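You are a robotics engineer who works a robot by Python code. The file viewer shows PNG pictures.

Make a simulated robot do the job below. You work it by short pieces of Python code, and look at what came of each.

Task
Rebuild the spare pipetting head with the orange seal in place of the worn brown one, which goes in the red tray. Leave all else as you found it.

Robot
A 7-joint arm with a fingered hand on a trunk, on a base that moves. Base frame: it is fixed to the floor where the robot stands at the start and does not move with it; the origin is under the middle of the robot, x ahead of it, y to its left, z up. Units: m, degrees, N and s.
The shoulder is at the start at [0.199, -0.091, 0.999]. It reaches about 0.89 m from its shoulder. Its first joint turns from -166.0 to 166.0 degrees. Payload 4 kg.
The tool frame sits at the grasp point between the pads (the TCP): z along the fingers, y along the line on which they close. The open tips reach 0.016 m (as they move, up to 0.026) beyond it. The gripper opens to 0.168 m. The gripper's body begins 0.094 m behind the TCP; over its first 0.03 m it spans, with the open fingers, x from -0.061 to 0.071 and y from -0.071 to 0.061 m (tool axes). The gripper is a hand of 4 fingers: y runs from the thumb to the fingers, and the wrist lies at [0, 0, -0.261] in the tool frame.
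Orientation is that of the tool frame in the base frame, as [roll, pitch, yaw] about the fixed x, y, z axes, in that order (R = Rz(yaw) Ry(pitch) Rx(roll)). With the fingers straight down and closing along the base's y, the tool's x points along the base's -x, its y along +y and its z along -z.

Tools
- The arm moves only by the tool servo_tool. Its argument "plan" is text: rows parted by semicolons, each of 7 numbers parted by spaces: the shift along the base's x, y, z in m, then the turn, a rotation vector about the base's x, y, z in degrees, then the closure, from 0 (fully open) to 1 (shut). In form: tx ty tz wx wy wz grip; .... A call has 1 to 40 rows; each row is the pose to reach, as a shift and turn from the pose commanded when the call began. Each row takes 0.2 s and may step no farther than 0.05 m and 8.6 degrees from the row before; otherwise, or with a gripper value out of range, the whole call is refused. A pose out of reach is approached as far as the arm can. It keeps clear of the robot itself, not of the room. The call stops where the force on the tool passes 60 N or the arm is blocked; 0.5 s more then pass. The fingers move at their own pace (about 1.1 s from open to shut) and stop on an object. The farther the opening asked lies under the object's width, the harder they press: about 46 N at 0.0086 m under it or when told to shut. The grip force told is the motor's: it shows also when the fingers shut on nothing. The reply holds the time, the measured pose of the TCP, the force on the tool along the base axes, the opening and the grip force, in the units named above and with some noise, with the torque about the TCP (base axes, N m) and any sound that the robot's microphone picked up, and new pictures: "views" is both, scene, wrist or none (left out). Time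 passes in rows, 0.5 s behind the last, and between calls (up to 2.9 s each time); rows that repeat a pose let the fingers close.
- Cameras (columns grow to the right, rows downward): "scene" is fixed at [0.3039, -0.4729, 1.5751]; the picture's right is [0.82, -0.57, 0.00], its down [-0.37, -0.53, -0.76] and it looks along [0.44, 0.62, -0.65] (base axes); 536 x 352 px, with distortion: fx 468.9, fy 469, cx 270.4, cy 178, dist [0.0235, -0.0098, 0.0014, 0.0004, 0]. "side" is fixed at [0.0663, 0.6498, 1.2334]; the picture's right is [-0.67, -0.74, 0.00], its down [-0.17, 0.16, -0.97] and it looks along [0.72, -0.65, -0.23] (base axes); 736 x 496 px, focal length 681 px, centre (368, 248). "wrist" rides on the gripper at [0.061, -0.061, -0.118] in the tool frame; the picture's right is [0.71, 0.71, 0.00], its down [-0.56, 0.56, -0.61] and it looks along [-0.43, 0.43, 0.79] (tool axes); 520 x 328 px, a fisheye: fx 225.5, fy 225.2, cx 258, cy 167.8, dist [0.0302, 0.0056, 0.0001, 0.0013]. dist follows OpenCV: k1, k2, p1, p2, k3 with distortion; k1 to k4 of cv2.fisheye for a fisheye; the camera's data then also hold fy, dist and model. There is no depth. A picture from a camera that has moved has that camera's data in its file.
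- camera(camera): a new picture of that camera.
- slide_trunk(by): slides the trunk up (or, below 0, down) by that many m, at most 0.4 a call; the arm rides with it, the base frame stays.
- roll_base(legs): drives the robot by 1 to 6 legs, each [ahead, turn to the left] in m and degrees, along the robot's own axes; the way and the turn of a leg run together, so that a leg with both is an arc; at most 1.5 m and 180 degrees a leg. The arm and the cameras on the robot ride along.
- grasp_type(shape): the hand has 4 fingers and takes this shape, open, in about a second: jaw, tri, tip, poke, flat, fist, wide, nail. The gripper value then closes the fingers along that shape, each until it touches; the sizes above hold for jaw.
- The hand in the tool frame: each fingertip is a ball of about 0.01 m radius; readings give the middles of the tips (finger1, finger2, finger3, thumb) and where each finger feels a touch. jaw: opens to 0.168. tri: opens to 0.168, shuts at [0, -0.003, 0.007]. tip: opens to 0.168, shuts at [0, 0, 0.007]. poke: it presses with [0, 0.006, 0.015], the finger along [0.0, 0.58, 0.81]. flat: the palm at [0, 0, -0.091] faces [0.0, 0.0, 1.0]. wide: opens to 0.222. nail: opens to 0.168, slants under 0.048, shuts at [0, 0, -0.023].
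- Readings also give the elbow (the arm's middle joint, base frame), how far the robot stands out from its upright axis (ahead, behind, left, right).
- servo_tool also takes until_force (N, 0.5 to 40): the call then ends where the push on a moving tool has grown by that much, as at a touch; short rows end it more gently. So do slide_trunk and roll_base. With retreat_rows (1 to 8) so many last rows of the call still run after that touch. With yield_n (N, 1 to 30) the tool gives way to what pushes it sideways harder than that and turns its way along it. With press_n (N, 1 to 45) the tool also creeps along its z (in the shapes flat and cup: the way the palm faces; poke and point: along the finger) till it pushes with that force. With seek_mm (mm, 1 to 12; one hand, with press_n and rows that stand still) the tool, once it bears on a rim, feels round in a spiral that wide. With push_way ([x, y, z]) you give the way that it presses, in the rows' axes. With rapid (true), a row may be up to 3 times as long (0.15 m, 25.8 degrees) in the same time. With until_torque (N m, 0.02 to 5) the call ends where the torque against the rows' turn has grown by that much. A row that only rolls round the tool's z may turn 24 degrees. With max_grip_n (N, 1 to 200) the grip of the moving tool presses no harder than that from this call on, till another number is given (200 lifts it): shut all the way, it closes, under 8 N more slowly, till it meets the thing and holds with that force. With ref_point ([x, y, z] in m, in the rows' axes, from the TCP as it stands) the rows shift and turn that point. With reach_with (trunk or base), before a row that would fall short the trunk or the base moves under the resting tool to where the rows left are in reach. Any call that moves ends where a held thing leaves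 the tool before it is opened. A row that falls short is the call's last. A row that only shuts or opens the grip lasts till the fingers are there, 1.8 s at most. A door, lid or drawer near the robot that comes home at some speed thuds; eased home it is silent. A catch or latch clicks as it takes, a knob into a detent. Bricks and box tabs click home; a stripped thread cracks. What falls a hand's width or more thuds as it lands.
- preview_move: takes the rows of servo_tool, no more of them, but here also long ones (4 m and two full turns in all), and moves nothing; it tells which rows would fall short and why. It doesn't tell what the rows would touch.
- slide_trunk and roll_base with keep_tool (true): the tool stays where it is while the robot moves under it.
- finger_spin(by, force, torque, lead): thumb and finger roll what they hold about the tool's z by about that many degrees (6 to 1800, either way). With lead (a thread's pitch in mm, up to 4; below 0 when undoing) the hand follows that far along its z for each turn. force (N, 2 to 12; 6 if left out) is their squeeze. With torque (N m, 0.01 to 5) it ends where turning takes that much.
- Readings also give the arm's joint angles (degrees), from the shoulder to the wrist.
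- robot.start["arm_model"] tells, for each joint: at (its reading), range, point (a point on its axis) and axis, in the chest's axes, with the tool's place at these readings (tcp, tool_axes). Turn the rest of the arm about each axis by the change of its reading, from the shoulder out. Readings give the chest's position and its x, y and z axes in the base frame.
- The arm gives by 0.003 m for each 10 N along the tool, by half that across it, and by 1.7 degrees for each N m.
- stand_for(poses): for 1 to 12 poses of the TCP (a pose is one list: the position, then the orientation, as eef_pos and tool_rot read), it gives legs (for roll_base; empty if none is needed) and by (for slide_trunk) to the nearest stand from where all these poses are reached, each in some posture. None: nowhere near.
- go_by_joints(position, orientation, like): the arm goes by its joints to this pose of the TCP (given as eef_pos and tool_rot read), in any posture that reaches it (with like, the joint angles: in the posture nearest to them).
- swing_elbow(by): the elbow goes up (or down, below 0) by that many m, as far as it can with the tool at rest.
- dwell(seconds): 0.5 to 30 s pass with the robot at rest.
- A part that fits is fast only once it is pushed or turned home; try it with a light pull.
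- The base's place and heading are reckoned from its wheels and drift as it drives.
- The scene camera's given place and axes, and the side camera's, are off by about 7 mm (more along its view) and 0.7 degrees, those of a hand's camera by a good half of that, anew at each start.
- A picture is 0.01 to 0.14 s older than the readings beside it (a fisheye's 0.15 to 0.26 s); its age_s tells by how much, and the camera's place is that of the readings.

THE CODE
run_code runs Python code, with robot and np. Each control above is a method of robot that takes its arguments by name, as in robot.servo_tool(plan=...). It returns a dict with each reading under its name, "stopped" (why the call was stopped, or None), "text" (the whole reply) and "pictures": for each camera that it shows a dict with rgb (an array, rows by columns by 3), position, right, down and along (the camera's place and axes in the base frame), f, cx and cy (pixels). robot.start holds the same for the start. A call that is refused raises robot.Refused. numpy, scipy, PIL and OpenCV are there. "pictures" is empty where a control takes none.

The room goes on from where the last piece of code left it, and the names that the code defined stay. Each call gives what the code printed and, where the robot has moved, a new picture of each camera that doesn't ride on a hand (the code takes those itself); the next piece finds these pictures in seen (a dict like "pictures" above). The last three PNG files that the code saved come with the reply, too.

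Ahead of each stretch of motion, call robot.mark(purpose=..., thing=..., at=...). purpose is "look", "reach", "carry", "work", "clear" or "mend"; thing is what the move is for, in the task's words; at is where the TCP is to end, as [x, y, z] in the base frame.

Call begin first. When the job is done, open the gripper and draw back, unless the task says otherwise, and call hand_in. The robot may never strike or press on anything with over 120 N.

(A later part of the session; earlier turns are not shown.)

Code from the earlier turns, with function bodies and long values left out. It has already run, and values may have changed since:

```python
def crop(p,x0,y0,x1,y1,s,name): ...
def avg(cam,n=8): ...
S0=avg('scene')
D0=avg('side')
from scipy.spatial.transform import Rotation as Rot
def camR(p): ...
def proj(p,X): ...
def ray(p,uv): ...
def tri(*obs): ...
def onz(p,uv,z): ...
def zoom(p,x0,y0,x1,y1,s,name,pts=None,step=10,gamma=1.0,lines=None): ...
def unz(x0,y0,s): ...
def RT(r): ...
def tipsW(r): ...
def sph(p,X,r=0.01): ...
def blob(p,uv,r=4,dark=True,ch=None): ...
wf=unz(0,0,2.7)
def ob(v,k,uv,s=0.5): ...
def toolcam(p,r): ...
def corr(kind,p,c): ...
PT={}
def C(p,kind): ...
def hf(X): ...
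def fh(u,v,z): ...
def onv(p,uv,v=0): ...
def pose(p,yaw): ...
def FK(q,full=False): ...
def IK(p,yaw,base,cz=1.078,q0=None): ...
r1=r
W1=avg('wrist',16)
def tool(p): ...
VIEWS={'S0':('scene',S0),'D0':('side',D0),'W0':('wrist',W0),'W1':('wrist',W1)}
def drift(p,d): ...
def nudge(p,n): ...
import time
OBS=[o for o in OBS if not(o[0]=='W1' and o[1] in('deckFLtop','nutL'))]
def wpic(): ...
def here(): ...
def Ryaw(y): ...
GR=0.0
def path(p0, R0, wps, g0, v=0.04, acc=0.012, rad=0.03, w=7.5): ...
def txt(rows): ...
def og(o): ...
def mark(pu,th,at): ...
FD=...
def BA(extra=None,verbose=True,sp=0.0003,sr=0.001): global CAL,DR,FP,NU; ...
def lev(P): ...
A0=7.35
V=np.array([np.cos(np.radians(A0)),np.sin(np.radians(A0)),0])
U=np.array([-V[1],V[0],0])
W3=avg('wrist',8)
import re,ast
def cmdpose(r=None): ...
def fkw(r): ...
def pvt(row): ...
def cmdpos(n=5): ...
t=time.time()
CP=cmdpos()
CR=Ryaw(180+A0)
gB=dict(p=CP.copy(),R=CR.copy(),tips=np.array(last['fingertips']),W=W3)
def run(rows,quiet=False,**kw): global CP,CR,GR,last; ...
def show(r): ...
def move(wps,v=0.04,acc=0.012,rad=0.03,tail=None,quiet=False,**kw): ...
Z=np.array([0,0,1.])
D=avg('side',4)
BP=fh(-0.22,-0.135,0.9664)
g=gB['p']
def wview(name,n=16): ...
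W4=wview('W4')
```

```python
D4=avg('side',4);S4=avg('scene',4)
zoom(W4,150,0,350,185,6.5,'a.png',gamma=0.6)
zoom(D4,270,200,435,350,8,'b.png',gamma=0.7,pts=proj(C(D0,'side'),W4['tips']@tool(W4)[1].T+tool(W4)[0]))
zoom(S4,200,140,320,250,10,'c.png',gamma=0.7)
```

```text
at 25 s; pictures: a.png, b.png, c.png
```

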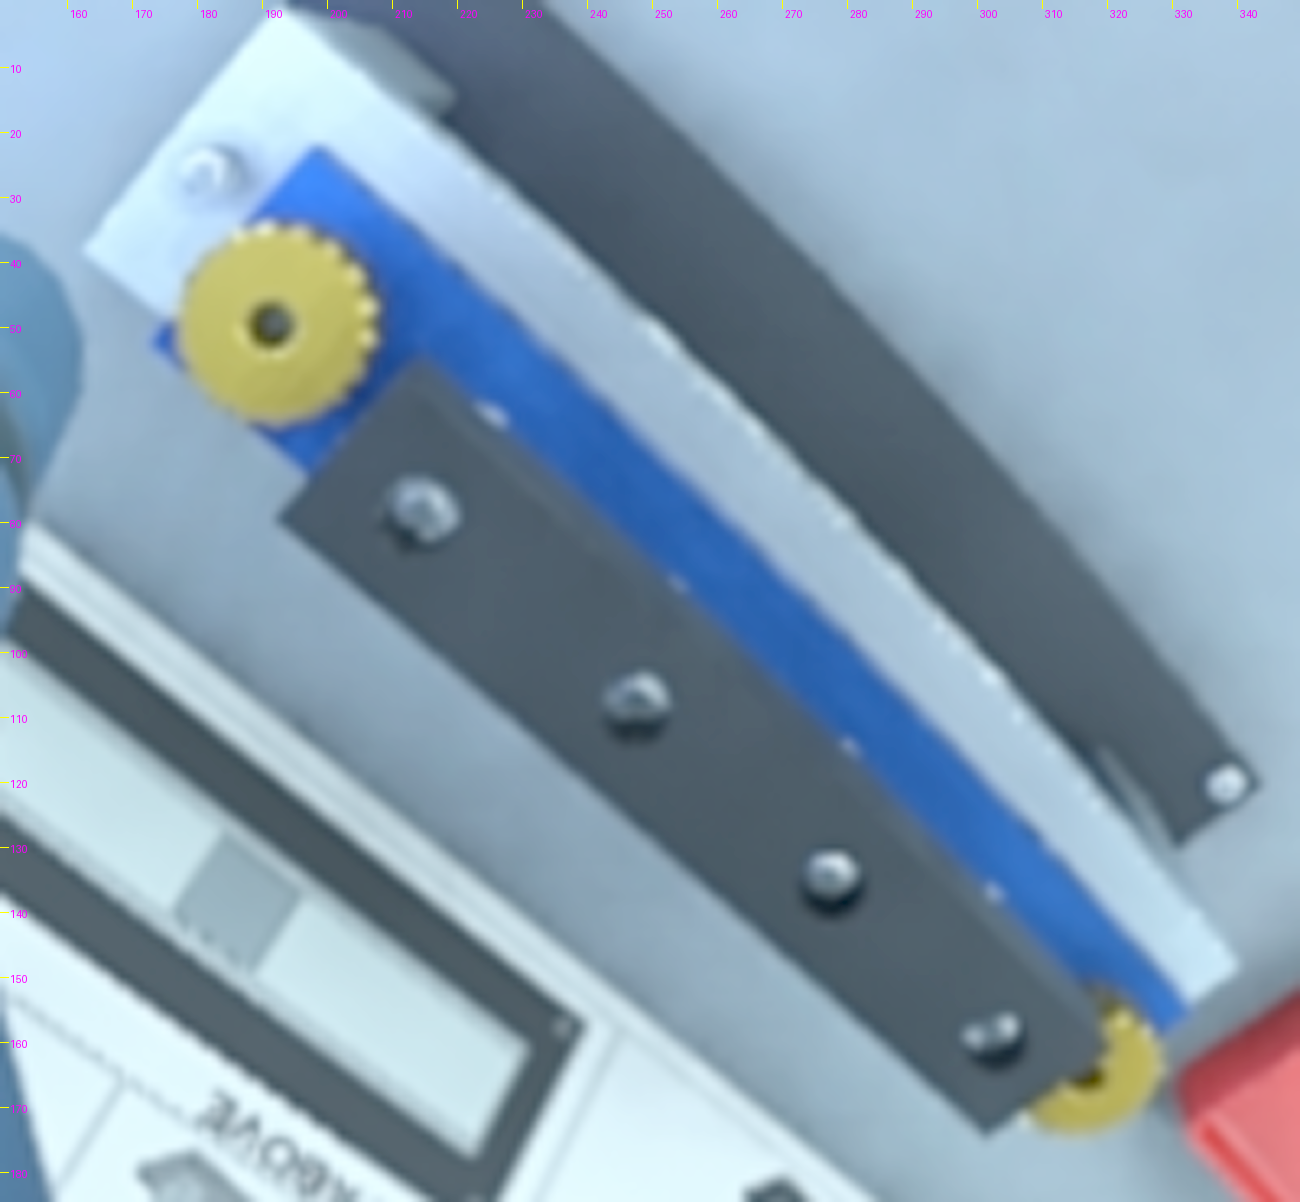

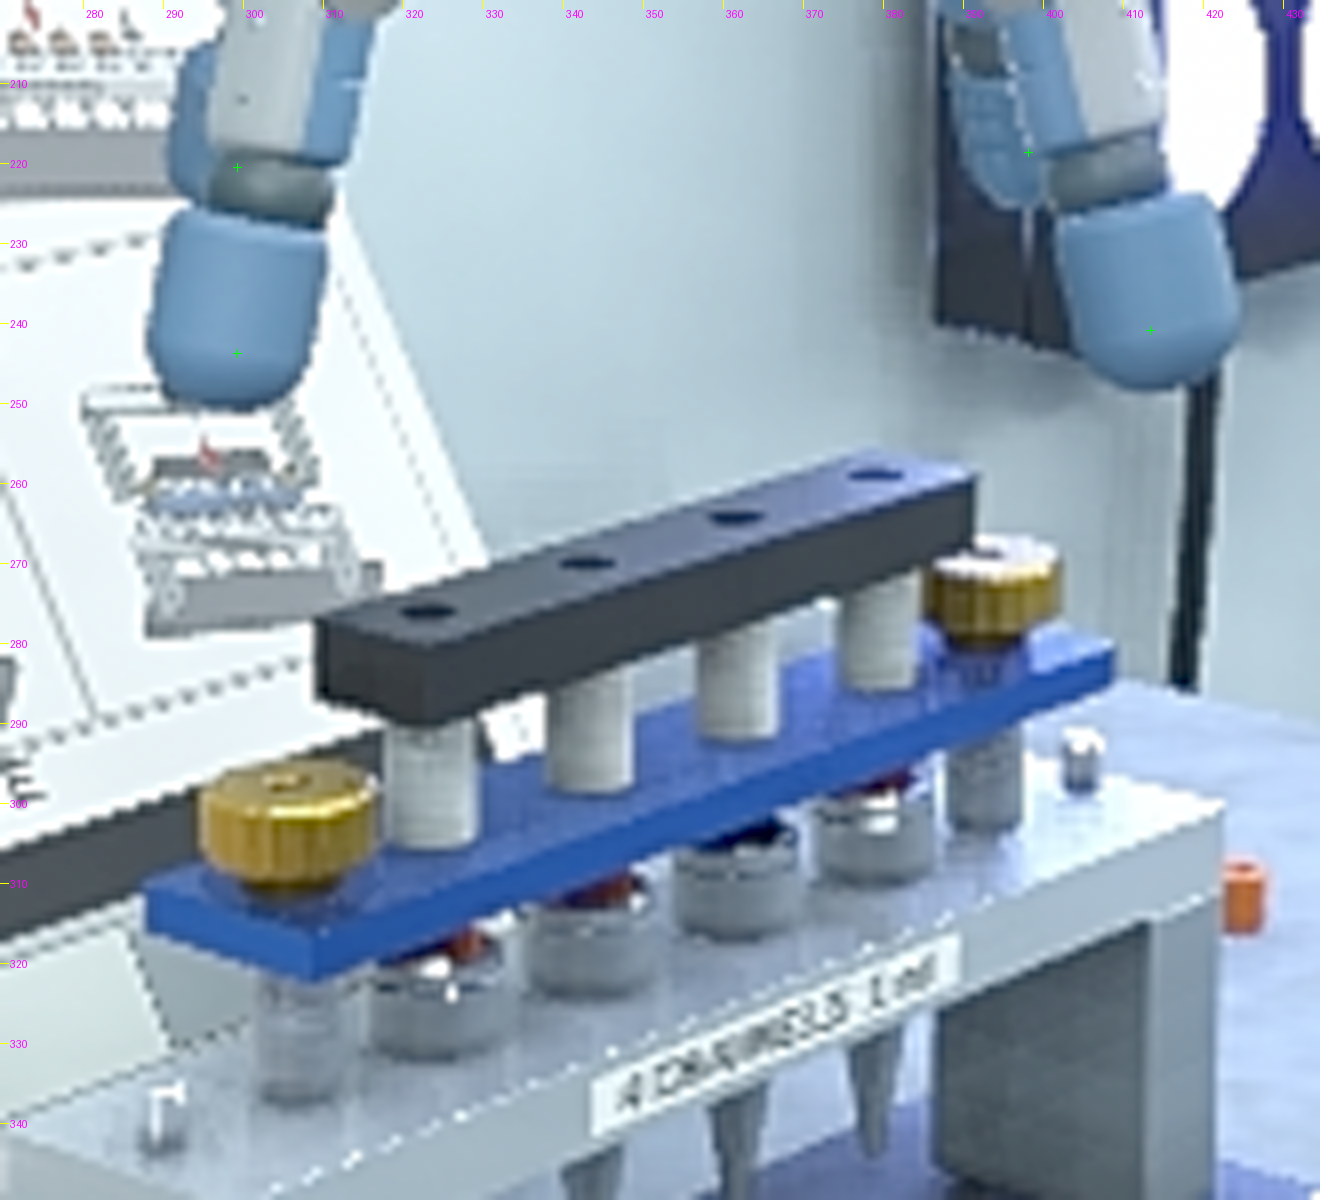

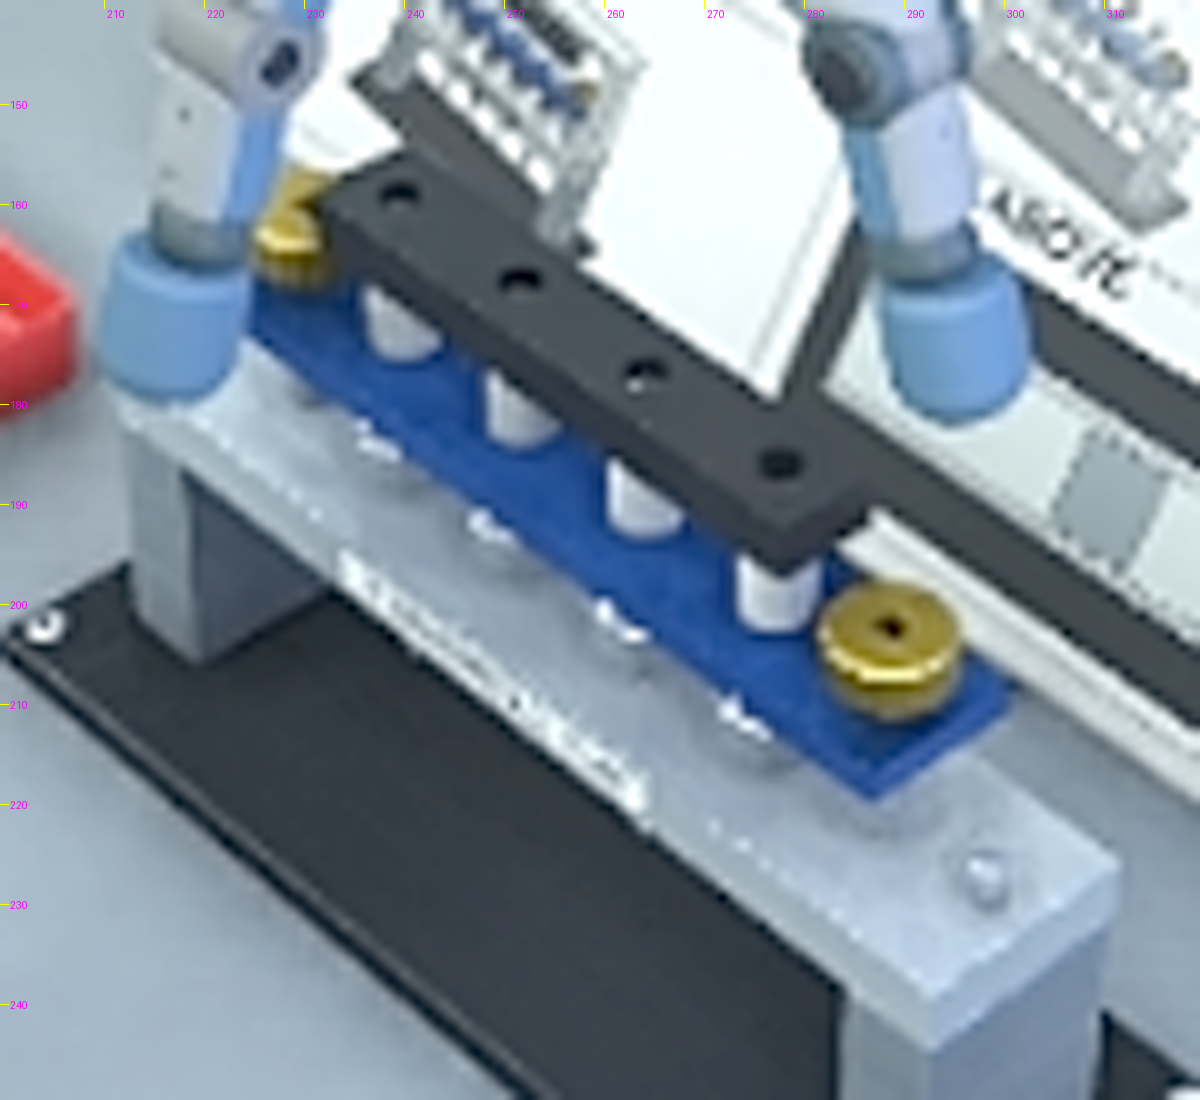

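```python
za=unz(150,0,6.5);zb=unz(270,200,8);zc=unz(200,140,10)
for i,(w,d,s) in enumerate(zip([(993,1040),(831,883),(637,708),(421,513)],[(429,611),(587,563),(736,517),(875,474)],[(400,196),(521,281),(647,371),(782,464)])):
    ob('W4','yh%d'%i,za(*w),.4);ob('D0','yh%d'%i,blob(D4,zb(*d),5)*[1,0]+zb(*d)*[0,1],.3);ob('S0','yh%d'%i,zc(*s),.35)
OBS=[o for o in OBS if o[1] not in('nutR','nutL')]
ob('W4','nutR',za(271,324),.4);ob('S0','nutR',zc(890,628),.35);ob('D0','nutR',zb(992,551),.5)
ob('W4','nutL',za(1087,1073),.6);ob('D0','nutL',zb(288,781),.4)
ob('W4','screwFL',za(1226,784),.3);ob('W4','deckFLtop',za(1240,966),.7);ob('W4','deckBRtop',za(82,249),.7);ob('S0','deckBRtop',zc(1120,866),.7)
ob('W4','plFR',za(320,150),.7);ob('S0','plFR',zc(875,775),.7);ob('D0','plFR',zb(1115,648),.6)
ob('W4','plBR',za(151,342),.7);ob('S0','plBR',zc(1012,682),.7)
ob('W4','plFL',za(1190,1016),.7);ob('D0','plFL',zb(320,935),.7)
ob('W4','yBR',za(276,519),.6);ob('S0','yBR',zc(872,484),.7);ob('W4','yBL',za(986,1137),.6);ob('D0','yBL',zb(314,621),.6)
ob('W4','sealtop',blob(W4,wf(244,12),3.2,ch=lambda im:im[:,:,0]) if False else wf(244,12),.6)
ob('W4','pnut',blob(W4,wf(693,741),6),.4);ob('W4','postTR',wf(51,697),1.)
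ob('W4','postBL',wf(857,572),.8);ob('D0','postBL',(10+388/4-.4,150+1122/4-.4),.8)
# W3: motor corners in the grip
W3['position']=W3['position']+((tool(W3)[0]+np.array([0.6987,0.0971,1.0505])+gB['p'])/3-tool(W3)[0])
z3=unz(210,110,10)
for k,uv in dict(motFR=(541,258),motFL=(945,622),motBL=(535,905),motBR=(125,612)).items(): ob('W3',k,z3(*uv),.7)
ob('W3','pnut',blob(W3,wf(690,750),6),.4);ob('W3','bridgeBRtop',wf(296,134),.8)
FD=[(v,w,i,uv,(2.0 if v.startswith('W') else max(s,0.8))) for v,w,i,uv,s in FD]
FD+=[('S0','W4',0,zc(280,62),.5),('S0','W4',3,zc(837,68),.6)]
zD1=unz(20,150,4.3)
LOW=[('W4',1,251.0),('W4',0,248.3),('W1',1,zD1(160,688)[1]),('W1',0,zD1(1110,668)[1]),('W2',1,202.3),('W2',0,201.6)]
TIPS={'W4':W4['tips'],'W1':np.array(r1['fingertips']),'W2':np.array([[0.051,0,.0072],[0,.051,.0072]])}
def lev(P):
    o=[P['screwFL'][2]-P['screwFR'][2],P['screwFL'][2]-P['screwBL'][2],P['deckFLtop'][2]-P['deckFRtop'][2],P['deckFLtop'][2]-P['deckBRtop'][2],P['postTL'][2]-P['postTR'][2]]
    o+=[P['s%d'%i][2]-P['s0'][2] for i in(1,2,3)]+[P['b%d'%i][2]-P['b0'][2] for i in(1,2,3)]+[P['yh%d'%i][2]-P['yh0'][2] for i in(1,2,3)]
    o+=[P[k][2]-P['motFL'][2] for k in('motFR','motBL','motBR')]+[P[k][2]-P['bridgeFLtop'][2] for k in('bridgeFRtop','bridgeBRtop')]
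    o+=[P['nutL'][2]-P['nutR'][2],P['plFL'][2]-P['plFR'][2],P['plFL'][2]-P['plBR'][2],P['yBR'][2]-P['yh0'][2],P['yBL'][2]-P['yh0'][2],P['yh0'][2]-ZA]
    return np.array(o)/0.0003
ZA=1.0045
BA(lev,sp=0.0007)
Dc=C(D0,'side')
for w,i,v in LOW:
    p0,R0=tool(nudge(VIEWS[w][1],NU[w]));X=p0+R0@TIPS[w][i];px=np.dot(X-Dc['position'],Dc['along'])/681.4
    print(w,i,'lowest below centre mm',(v-proj(Dc,X)[0][1])*px*1000)
print({k:np.round(v[:3]*1000,1) for k,v in NU.items()})
for k in PT:
    if k[0] in 'ynpm':print(k,hf(PT[k]))
```

```text
cost 64.9 386 [('S0', 'bridgeFRtop', array([1.3, 0.8])), ('S0', 'yBR', array([ 0.3, -1.5])), ('D0', 'motFR', array([-1.1,  0. ])), ('D0', 'sealtop', array([-1.2, -0.1])), ('D0', 'postTR', array([-1.7, -0.3])), ('W0', 'sealtop', array([-1.3,  0.3])), ('W4', 'plFL', array([ 0. , -1.1])), ('W4', 'postTR', array([-0.6, -1.3])), ('D0', 'W0', 'dot2', array([1.5, 0.3])), ('W0', 'W0', 'dot3', array([-0.1, -1.2])), ('W0', 'W0', 'dot0', array([-1.5,  0.4])), ('D0', 'W1', 'dot1', array([-1.7, -0. ])), ('D0', 'W1', 'dot3', array([-1.5,  0.8])), ('D0', 'W1', 'dot2', array([-1.9, -1.4])), ('D0', 'W2', 'dot1', array([ 1.5, -0.1]))]
scene [ 5.3 -0.7 19.1] [-0.13 -0.91  0.03] sd [2.9 2.6 3.5] [0.17 0.19 0.15]
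side [ 0.1 -2.3  9.8] [ 0.33 -0.62 -0.12] sd [1.9 1.9 2.6] [0.13 0.16 0.14]
wrist [-4.5 -0.6  8.8] [ 0.2  -0.35  0.28] sd [0.6 0.8 1. ] [0.14 0.2  0.17]
FP [ 0.074826   -0.04873861  0.01000653  0.0105329 ] {'W2': array([ 0.07172424, -0.0473665 ]), 'W4': array([ 0.07438473, -0.04956572])} DR [ 0.0063133  -0.00545443 -0.00551208]
screwFL [0.6403 0.2202 0.8638] [1.1 1.  0.7]
screwFR [ 0.6738 -0.0376  0.8638] [1.4 1.4 0.8]
motFL [0.6803 0.1112 1.0617] [0.8 0.9 0.7]
motFR [0.6849 0.0777 1.0617] [0.9 0.9 0.7]
motBL [0.7129 0.1159 1.0617] [0.9 1.  0.7]
postL_Fbot [0.6626 0.1915 0.8625] [1.8 1.5 1.3]
postR_Fbot_in [ 0.6865 -0.0054  0.8628] [1.8 1.7 1.4]
postR_Fbot_out [ 0.6902 -0.026   0.8627] [1.8 1.8 1.4]
deckFLtop [0.6584 0.2128 0.9362] [1.2 1.2 0.8]
deckFRtop [ 0.69   -0.0257  0.9362] [1.6 1.7 0.8]
bridgeFLtop [0.6639 0.2127 1.0272] [1.1 1.2 0.8]
bridgeFRtop [ 0.6957 -0.0241  1.0273] [1.2 1.3 0.8]
sealtop [ 0.8066 -0.1555  0.8652] [1.7 1.7 1.1]
s0 [0.544  0.4495 0.887 ] [1.3 1.2 1.1]
s1 [0.5379 0.4985 0.887 ] [1.4 1.4 1.2]
s2 [0.5318 0.5475 0.8871] [1.5 1.6 1.2]
s3 [0.5257 0.5967 0.887 ] [1.6 1.8 1.2]
b0 [0.6225 0.4596 0.9076] [1.3 1.2 0.9]
b1 [0.6163 0.5084 0.9076] [1.4 1.4 0.9]
b2 [0.6103 0.5574 0.9076] [1.5 1.5 0.9]
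b3 [0.6042 0.6066 0.9076] [1.6 1.7 0.9]
bscrew0 [0.6253 0.438  0.9085] [1.3 1.1 0.9]
bc0 [0.6454 0.4341 0.9073] [1.7 1.3 1.1]
bc1 [0.6071 0.4294 0.9071] [1.7 1.2 1.1]
postTL [0.9174 0.4116 1.1133] [2.3 1.6 1.1]
postTR [0.9711 0.0022 1.1134] [2.9 1.7 1.1]
pseal [0.9364 0.1165 1.0801] [1.7 1.4 1. ]
sscrew0 [0.547 0.428 0.887] [1.3 1.4 1.7]
screwBL [0.7221 0.2308 0.8638] [1.6 1.3 0.8]
restscrew [0.7022 0.5431 0.8568] [2.4 3.  2.9]
motBR [0.7178 0.082  1.0616] [0.9 0.9 0.7]
bridgeBRtop [ 0.7337 -0.019   1.0272] [1.2 1.1 0.8]
postBR [ 0.8238 -0.0168  0.8597] [2.5 1.7 3.5]
pnut [0.8671 0.3083 1.0054] [1.4 1.3 0.8]
yh0 [0.692  0.149  1.0046] [0.9 1.  0.3]
yh1 [0.6962 0.1139 1.0046] [0.9 1.  0.4]
yh2 [0.7009 0.0789 1.0047] [1.  1.  0.4]
yh3 [0.705  0.0435 1.0047] [1.1 1.1 0.4]
nutR [0.709  0.0141 0.9853] [1.1 1.2 0.6]
nutL [0.6877 0.1791 0.9853] [1.1 1.1 0.6]
deckBRtop [ 0.7388 -0.02    0.9361] [1.4 1.4 0.9]
plFR [ 0.6932 -0.0005  0.969 ] [1.3 1.3 0.7]
plBR [0.7288 0.0032 0.969 ] [1.3 1.3 0.8]
plFL [0.6685 0.1897 0.9691] [1.2 1.4 0.7]
yBR [0.7188 0.0329 1.0046] [1.2 1.2 0.4]
yBL [0.7015 0.1636 1.0046] [1.  1.1 0.4]
postBL [0.769  0.395  0.8599] [2.2 1.5 1.5]
W4 1 lowest below centre mm 9.898433880364017
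W4 0 lowest below centre mm 10.05959401839079
W1 1 lowest below centre mm 8.813148195192078
W1 0 lowest below centre mm 8.89834993529268
W2 1 lowest below centre mm 10.888315207556593
W2 0 lowest below centre mm 10.955797373763989
{'W0': array([ 0. ,  0. , -0.4]), 'W1': array([-0. ,  0.5,  0. ]), 'W2': array([-0. , -0.1, -0.6]), 'W3': array([0.2, 0. , 0.3]), 'W4': array([-1.2, -1.4,  0.9])}
motFL [ 0.0171 -0.0163  1.0617]
motFR [-0.0167 -0.016   1.0617]
motBL [0.0176 0.0165 1.0617]
postL_Fbot [ 0.0991 -0.0236  0.8625]
postR_Fbot_in [-0.0993 -0.0251  0.8628]
postR_Fbot_out [-0.1202 -0.0241  0.8627]
nutR [-0.0828 -0.0003  0.9853]
postTL [0.2848 0.2572 1.1133]
postTR [-0.1281  0.2581  1.1134]
pseal [-0.0103  0.2383  1.0801]
nutL [ 0.0835 -0.0003  0.9853]
motBR [-0.0166  0.0171  1.0616]
postBR [-0.1282  0.1096  0.8597]
pnut [0.1887 0.1942 1.0054]
yh0 [0.0531 0.0001 1.0046]
yh1 [ 0.0177 -0.0002  1.0046]
yh2 [-0.0176 -0.      1.0047]
yh3 [-0.0532 -0.0005  1.0047]
plFR [-0.0953 -0.0178  0.969 ]
plBR [-0.0962  0.0179  0.969 ]
plFL [ 0.0965 -0.018   0.9691]
yBR [-0.0654  0.0118  1.0046]
yBL [0.0664 0.0114 1.0046]
postBL [0.2872 0.108  0.8599]
at 25 s; pictures: none, as the robot has not moved
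```

```python
H=np.array([0.6986,0.0963,0])
mark('reach','black bar of the pipetting head',fh(0,0,1.007))
move([(fh(0,0,1.007),None,og(0.158))],v=0.025,tail=[og(0.1),og(0.010)],max_grip_n=15)
gY=dict(p=CP.copy(),R=CR.copy(),tips=np.array(last['fingertips']));W5=wview('W5');gY['W']=W5
zoom(W5,0,0,520,328,2.7,'a.png',step=20);D=avg('side',4);zoom(D,270,200,435,350,8,'b.png',gamma=0.7)
```

```text
CMD [0.6986 0.0963 1.007 ] uvz [0.    0.    1.007] cam [0.6981 0.0931 1.0071] | clock: 27.3 | eef_pos: [0.6978, 0.0946, 1.0074] | tool_rot: [-180.0, 0.0, -172.2] | contact_force: [-0.1, -0.8, 0.2] | mean force: [0.08, 0.01, -0.45] | ft_torque: [-0.04, -0.01, 0.04] | opening: 0.1135 | grasp_force: 0.0 | fingertips: [[0.0482, 0.0004, 0.0067], [-0.0001, 0.0772, 0.0062], [-0.0483, -0.0006, 0.0075], [-0.0001, -0.0753, 0.0056]] | joint angles: [69.5, -68.3, 13.8, 94.9, -0.1, 71.3, -92.7] | joints allow a turn about the tool's z of: [270.0, -80.0] | chest position: [0.1847, 0.2057, 1.0785]
at 28 s; pictures: scene, side, a.png, b.png
```

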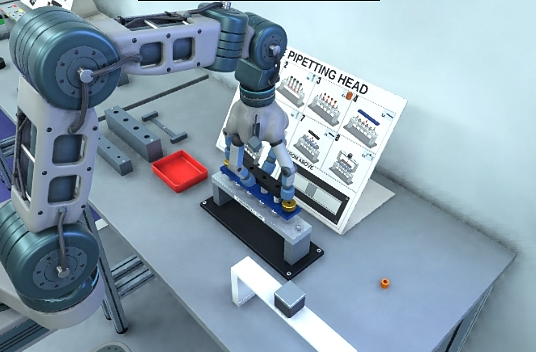

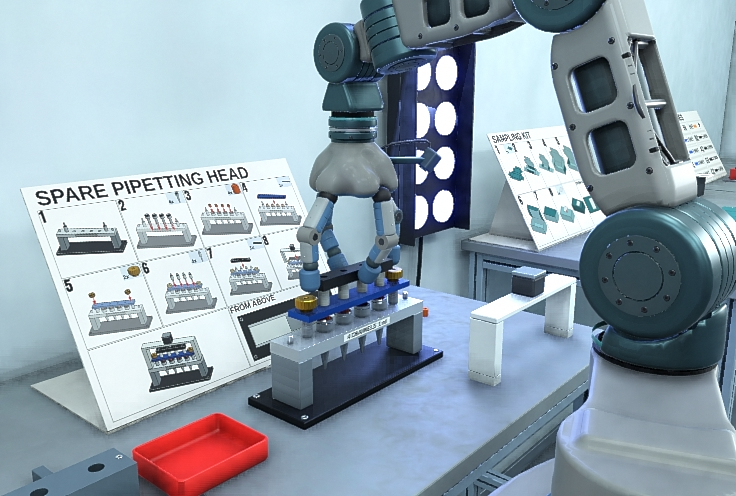

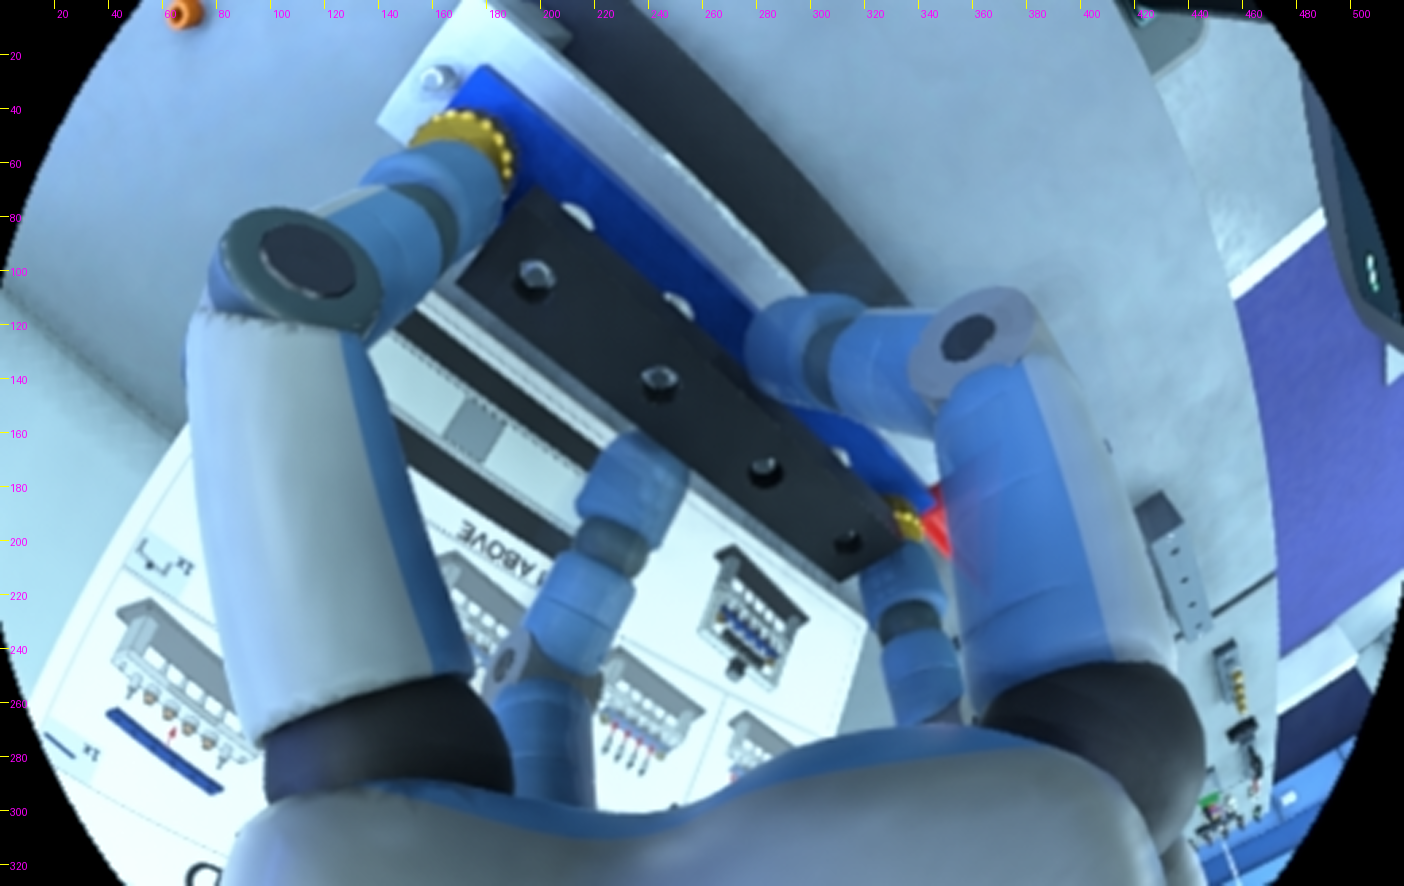

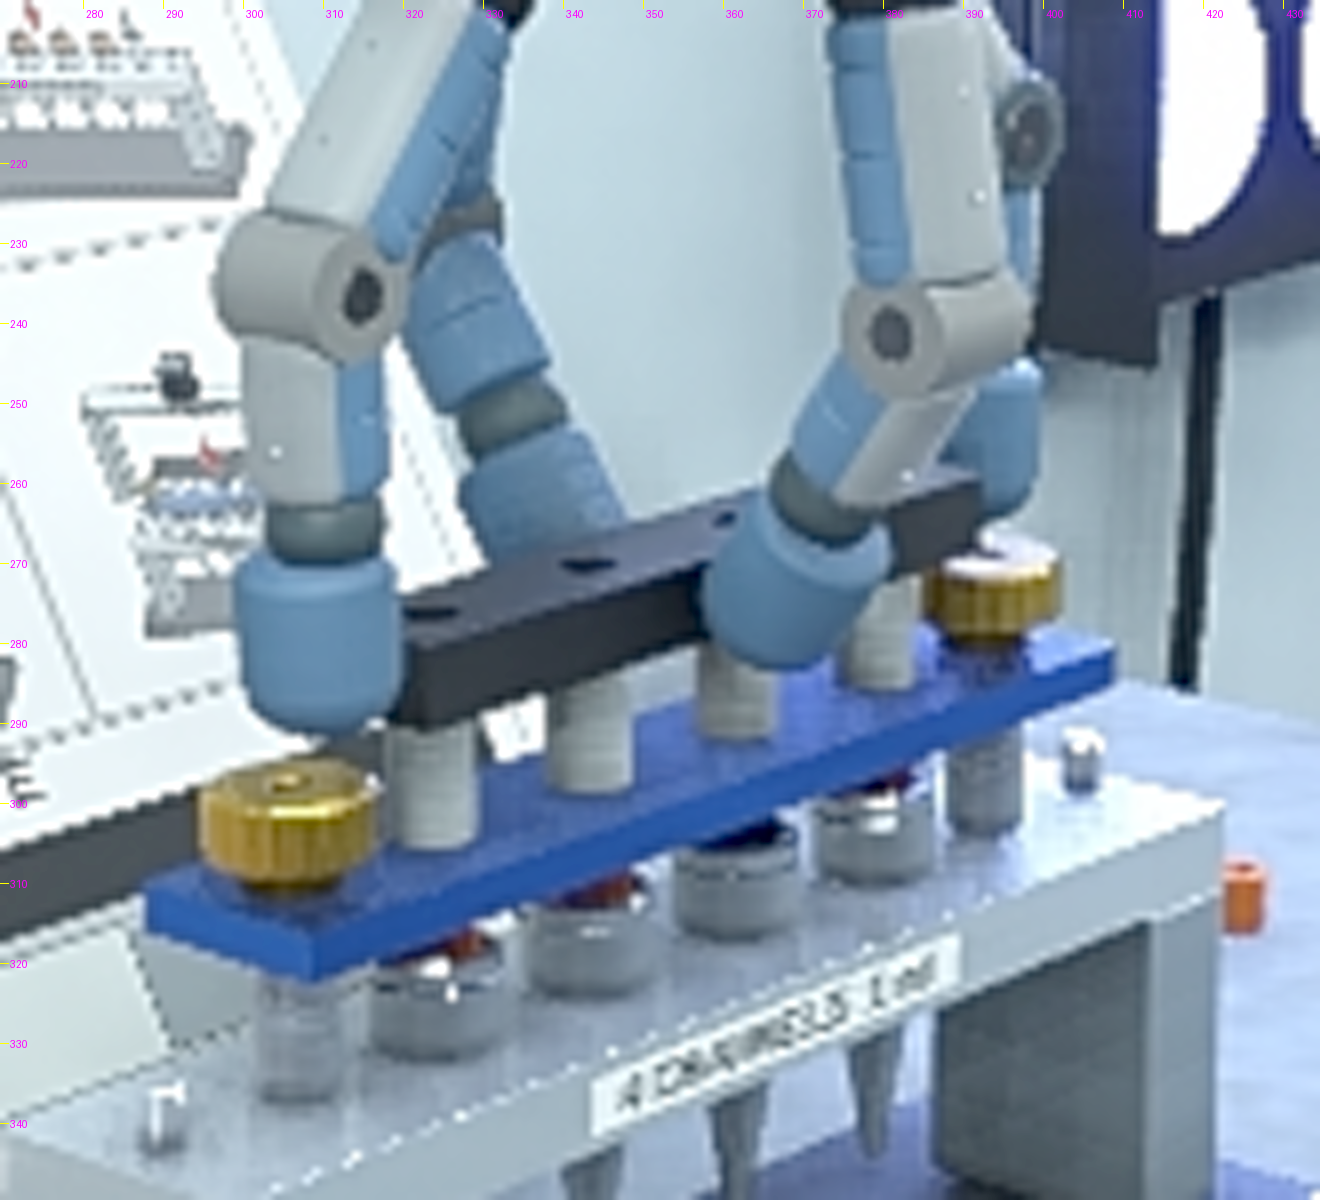

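```python
W5=wview('W5');gY['W']=W5
mark('carry','black bar of the pipetting head',CP+Z*0.022)
move([(CP+Z*0.022,)],v=0.005,until_force=15)
gY['tips']=np.array(last['fingertips']);gY['Wup']=wview('W6',8)
D=avg('side',4);zoom(D,270,200,435,350,8,'b.png',gamma=0.7);zoom(gY['Wup'],0,0,520,328,2.7,'a.png',step=20)
```

```text
CMD [0.6987 0.0963 1.029 ] uvz [-0.      0.0001  1.029 ] cam [0.6974 0.0941 1.0276] | clock: 29.7 | eef_pos: [0.6983, 0.0959, 1.028] | tool_rot: [-180.0, 0.0, -172.2] | contact_force: [-0.7, -1.0, -0.8] | ft_torque: [0.03, 0.02, 0.02] | opening: 0.0923 | grasp_force: 14.8 | fingertips: [[0.0185, 0.0007, 0.0055], [-0.0003, 0.074, 0.0077], [-0.0188, -0.0002, 0.0048], [-0.0003, -0.0732, 0.006]] | touch: [[0.0124, -0.0001, 0.0048], [-0.0005, 0.0681, 0.0055], [-0.0115, -0.0001, 0.0051], [0.0003, -0.066, 0.0061]] | joint angles: [68.4, -67.2, 12.2, 92.6, -0.1, 75.1, -92.7] | joints allow a turn about the tool's z of: [270.0, -80.0] | chest position: [0.1848, 0.2056, 1.0785]
at 30 s; pictures: scene, side, b.png, a.png
```

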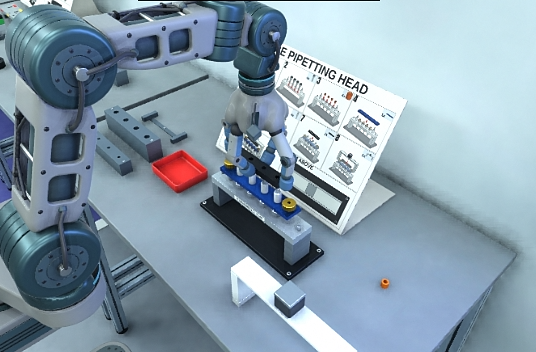

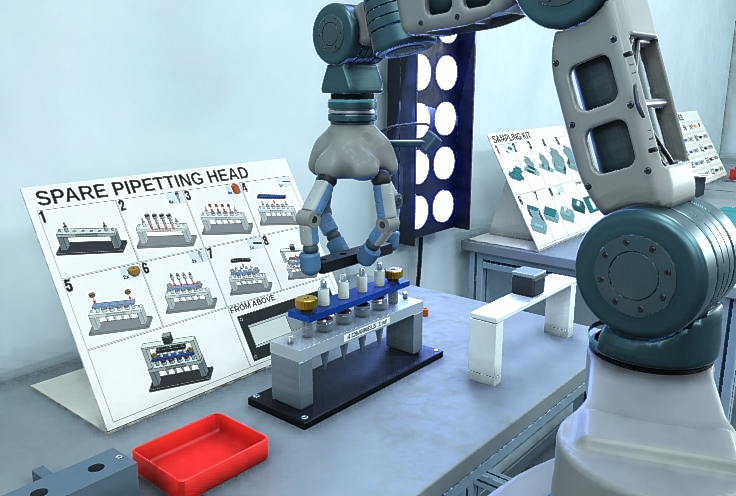

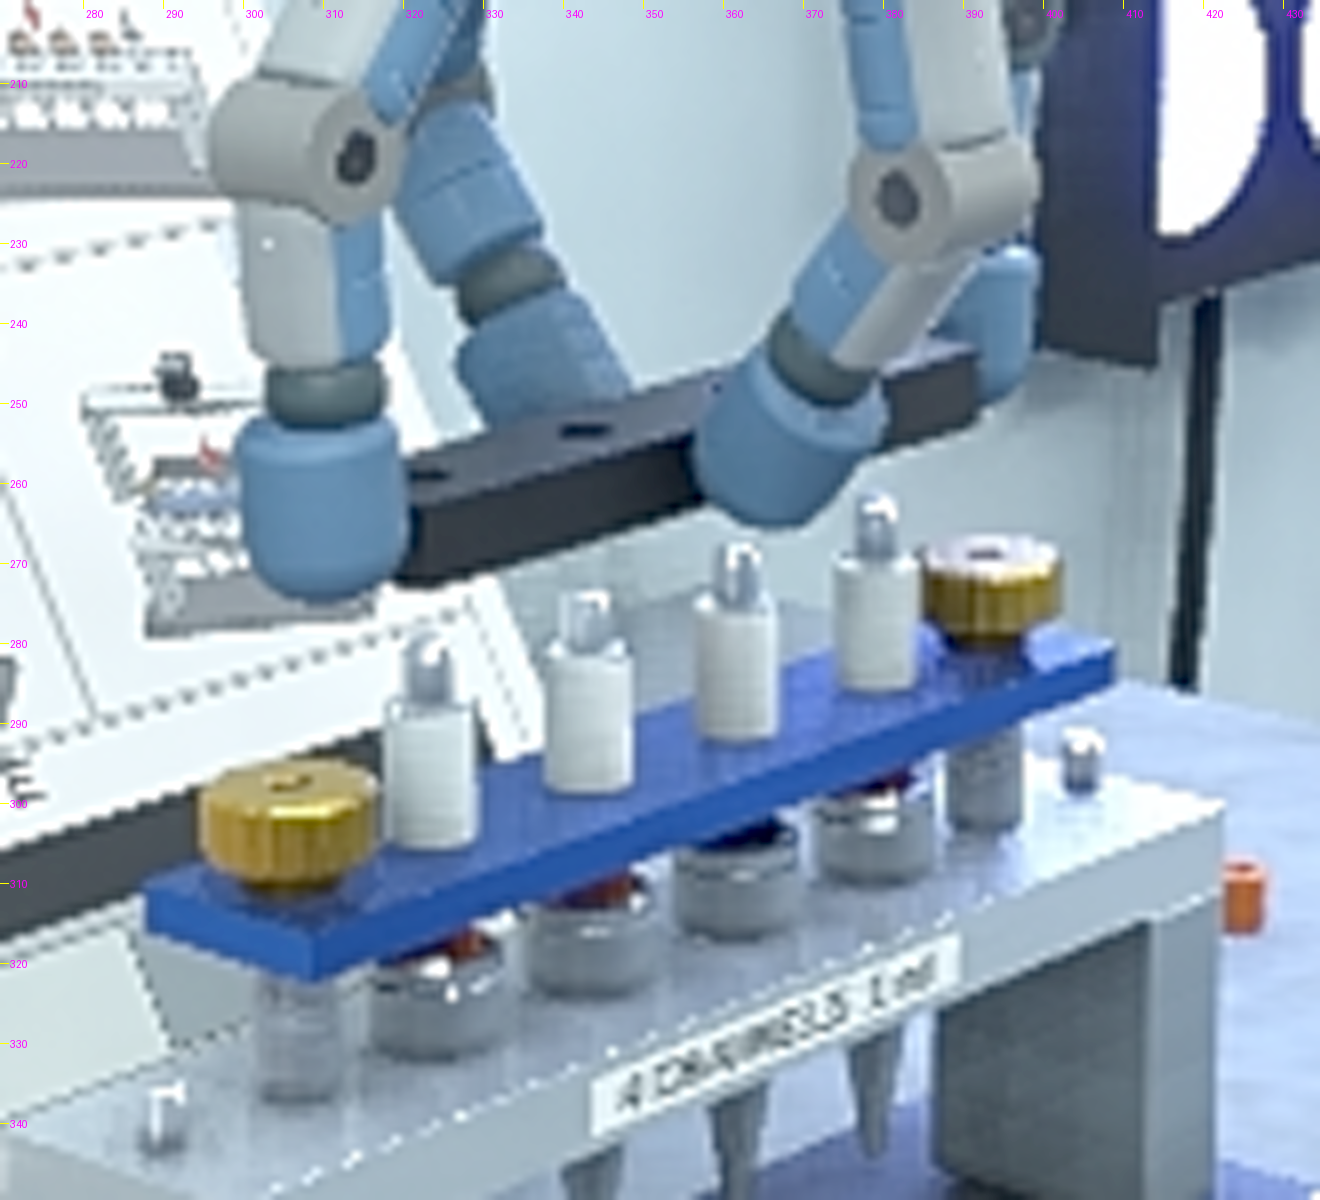

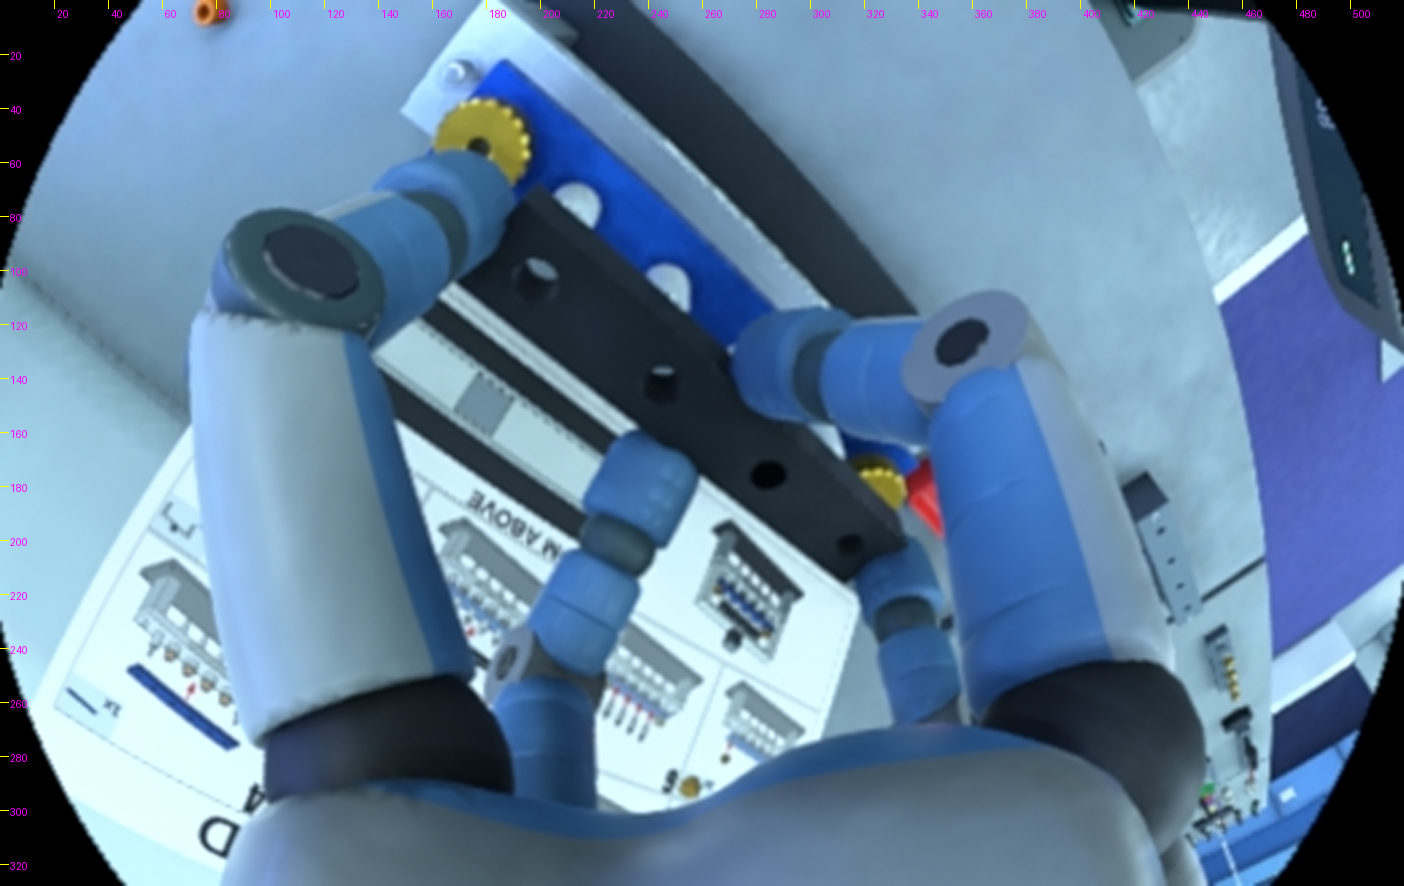

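```python
YP=fh(0.13,-0.158,1.007-0.141)
rows=path(CP,CR,[(CP+Z*0.012,),(YP+Z*0.165+V*0.04,),(YP+Z*0.07,),(YP+Z*0.007,None,None,0.025)],GR,rad=0.04)
print(len(rows),robot.preview_move(plan=txt(rows))['text'])
Wc=C(W1,'wrist');Sc=C(S0,'scene')
print([hf(onz(Sc,uv,0.851)) for uv in[(39,145.5),(230,351)]])
mark('carry','black bar of the pipetting head',YP)
move([(CP+Z*0.012,),(YP+Z*0.165+V*0.04,),(YP+Z*0.07,),(YP+Z*0.007,None,None,0.025)],rad=0.04)
move([(YP-Z*0.006,)],v=0.002,until_force=3)
```

```text
14 every row is in reach
fingertips at the last pose, as now bent (base frame): [[0.506, 0.202, 0.868], [0.515, 0.278, 0.866], [0.544, 0.208, 0.868], [0.535, 0.133, 0.867]]
[array([ 0.5915, -0.2139,  0.851 ]), array([-0.1711, -0.2163,  0.851 ])]
CMD [0.5253 0.205  0.873 ] uvz [ 0.13  -0.158  0.873] cam [0.5238 0.2051 0.8724] | clock: 33.0 | eef_pos: [0.5257, 0.2063, 0.8729] | tool_rot: [-180.0, 0.0, -172.2] | contact_force: [0.1, -0.6, -0.1] | ft_torque: [-0.02, -0.01, 0.02] | opening: 0.0906 | grasp_force: 14.8 | fingertips: [[0.0185, 0.0007, 0.0055], [-0.0003, 0.074, 0.0077], [-0.0188, -0.0002, 0.0048], [-0.0003, -0.0732, 0.006]] | touch: [[0.0118, -0.0004, 0.0052], [0.0009, 0.0675, 0.0043], [-0.0122, -0.0003, 0.005], [-0.0004, -0.0666, 0.0057]] | joint angles: [74.6, -102.7, 5.3, 136.7, 0.0, 37.9, -63.5] | joints allow a turn about the tool's z of: [240.0, -110.0] | chest position: [0.1852, 0.2052, 1.0804]
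CMD [0.5252 0.205  0.8672] uvz [ 0.13   -0.158   0.8672] cam [0.5241 0.2044 0.8666] | clock: 34.5 | eef_pos: [0.5248, 0.2057, 0.8662] | tool_rot: [-180.0, 0.1, -172.2] | contact_force: [0.1, -0.7, 0.9] | ft_torque: [0.04, -0.05, -0.03] | opening: 0.0909 | grasp_force: 15.4 | fingertips: [[0.0185, 0.0007, 0.0055], [-0.0003, 0.074, 0.0077], [-0.0189, 0.0, 0.006], [0.0002, -0.0727, 0.0061]] | touch: [[0.0117, -0.0001, 0.0055], [-0.0002, 0.0678, 0.005], [-0.0128, -0.0003, 0.0066], [0.0001, -0.0663, 0.005]] | joint angles: [74.4, -102.5, 6.3, 137.2, 0.0, 36.5, -63.5] | joints allow a turn about the tool's z of: [240.0, -110.0] | chest position: [0.1853, 0.2052, 1.0804] | stopped in row 5: the force on the tool changed by as much as was asked; the commanded pose now lies on the row's line, as far along as the tool got
at 34 s; pictures: scene, side
```

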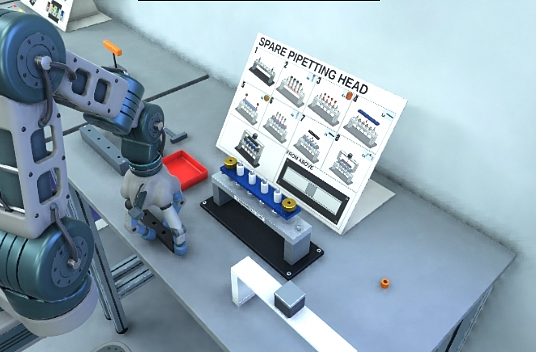

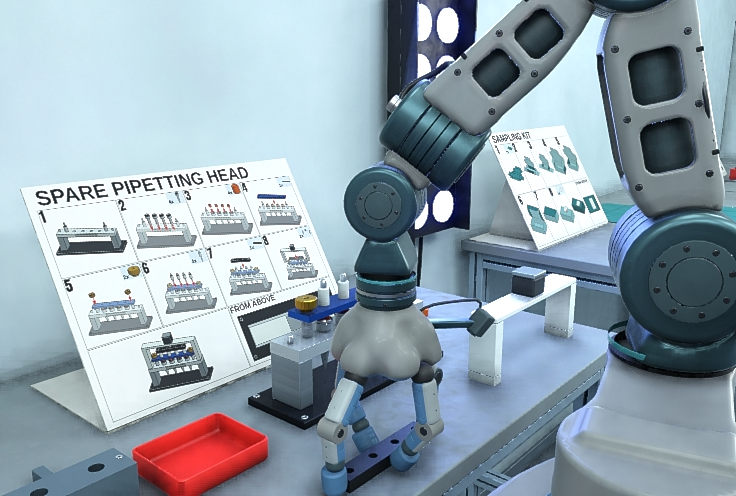

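```python
gY['park']=CP.copy();gY['Wpark']=avg('wrist',8)
mark('clear','black bar of the pipetting head',CP+Z*0.05)
run([[0,0,0.0005,0,0,0,og(0.152)]],quiet=True)
UC=[0.0531,0.0177,-0.0177,-0.0531];YT=90+A0
mark('reach','first piston',fh(UC[0],0,1.055))
move([(gY['park']+Z*0.05,None,None,0.03),(gY['park']+Z*0.17+V*0.03,180+A0-25,0.0),(fh(UC[0],0,1.055),YT,0.0)],rad=0.06,quiet=True)
last=robot.grasp_type(shape='tip');GR=0;show(last)
W7=wview('W7');zoom(W7,0,0,520,328,2.7,'a.png',pts=proj(C(W7,'wrist'),[fh(u,0,1.002) for u in UC]+[PT[k] for k in('nutL','nutR','screwFR','screwFL','deckFRtop','deckFLtop','plFR','plFL','plBR','sealtop','pnut')]),step=20)
```

```text
CMD [0.6918 0.149  1.055 ] uvz [0.0531 0.     1.055 ] cam [0.6916 0.1482 1.052 ] | clock: 41.2 | eef_pos: [0.6912, 0.1481, 1.053] | tool_rot: [-179.9, -0.1, 98.0] | contact_force: [-1.1, -0.2, 0.8] | ft_torque: [0.0, 0.02, -0.03] | opening: 0.1668 | grasp_force: 0.2 | fingertips: [[0.1196, -0.0001, -0.0092], [0.0005, 0.0933, 0.0059], [-0.1217, 0.0004, -0.0114], [0.0001, -0.0937, 0.0081]] | joint angles: [69.0, -75.6, 12.6, 87.4, -0.8, 80.0, 5.4] | chest position: [0.1857, 0.2046, 1.0812]
at 41 s; pictures: scene, side, a.png
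```

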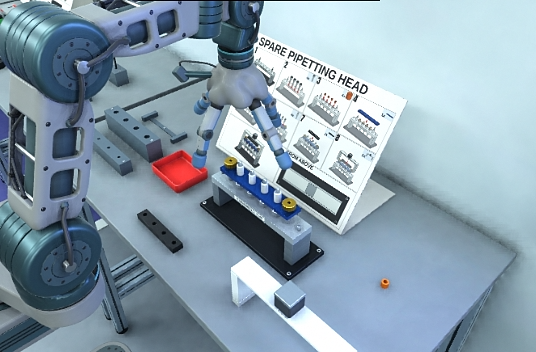

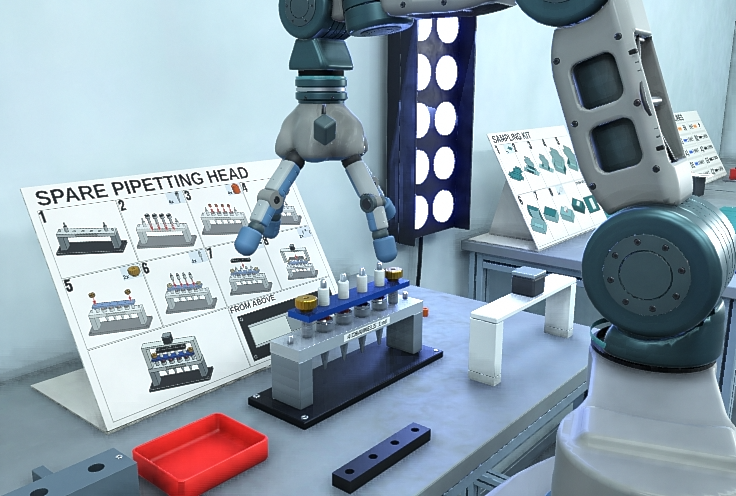

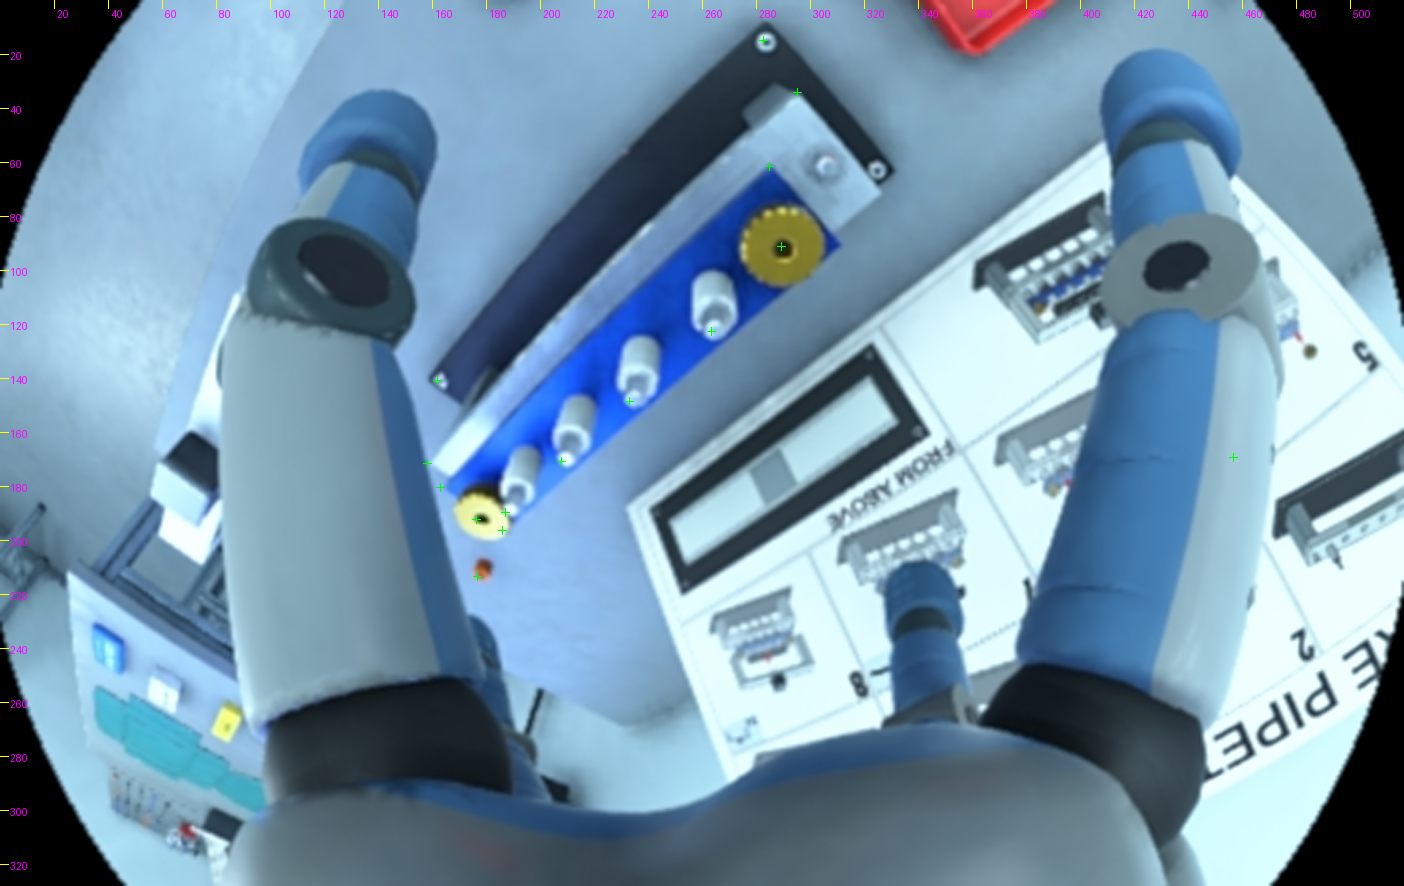

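```python
print(cmdpos(),CP)
D7=avg('side',4);S7=avg('scene',4)
zoom(W7,245,0,345,135,9,'a.png',gamma=0.8)
zoom(W7,150,115,255,225,10,'b.png',gamma=0.9)
zoom(W5,120,0,350,230,5.5,'c.png',gamma=0.5)
```

```text
[0.691875 0.14895  1.055   ] [0.69180691 0.14896369 1.055     ]
at 41 s; pictures: scene, side, a.png, b.png, c.png
```

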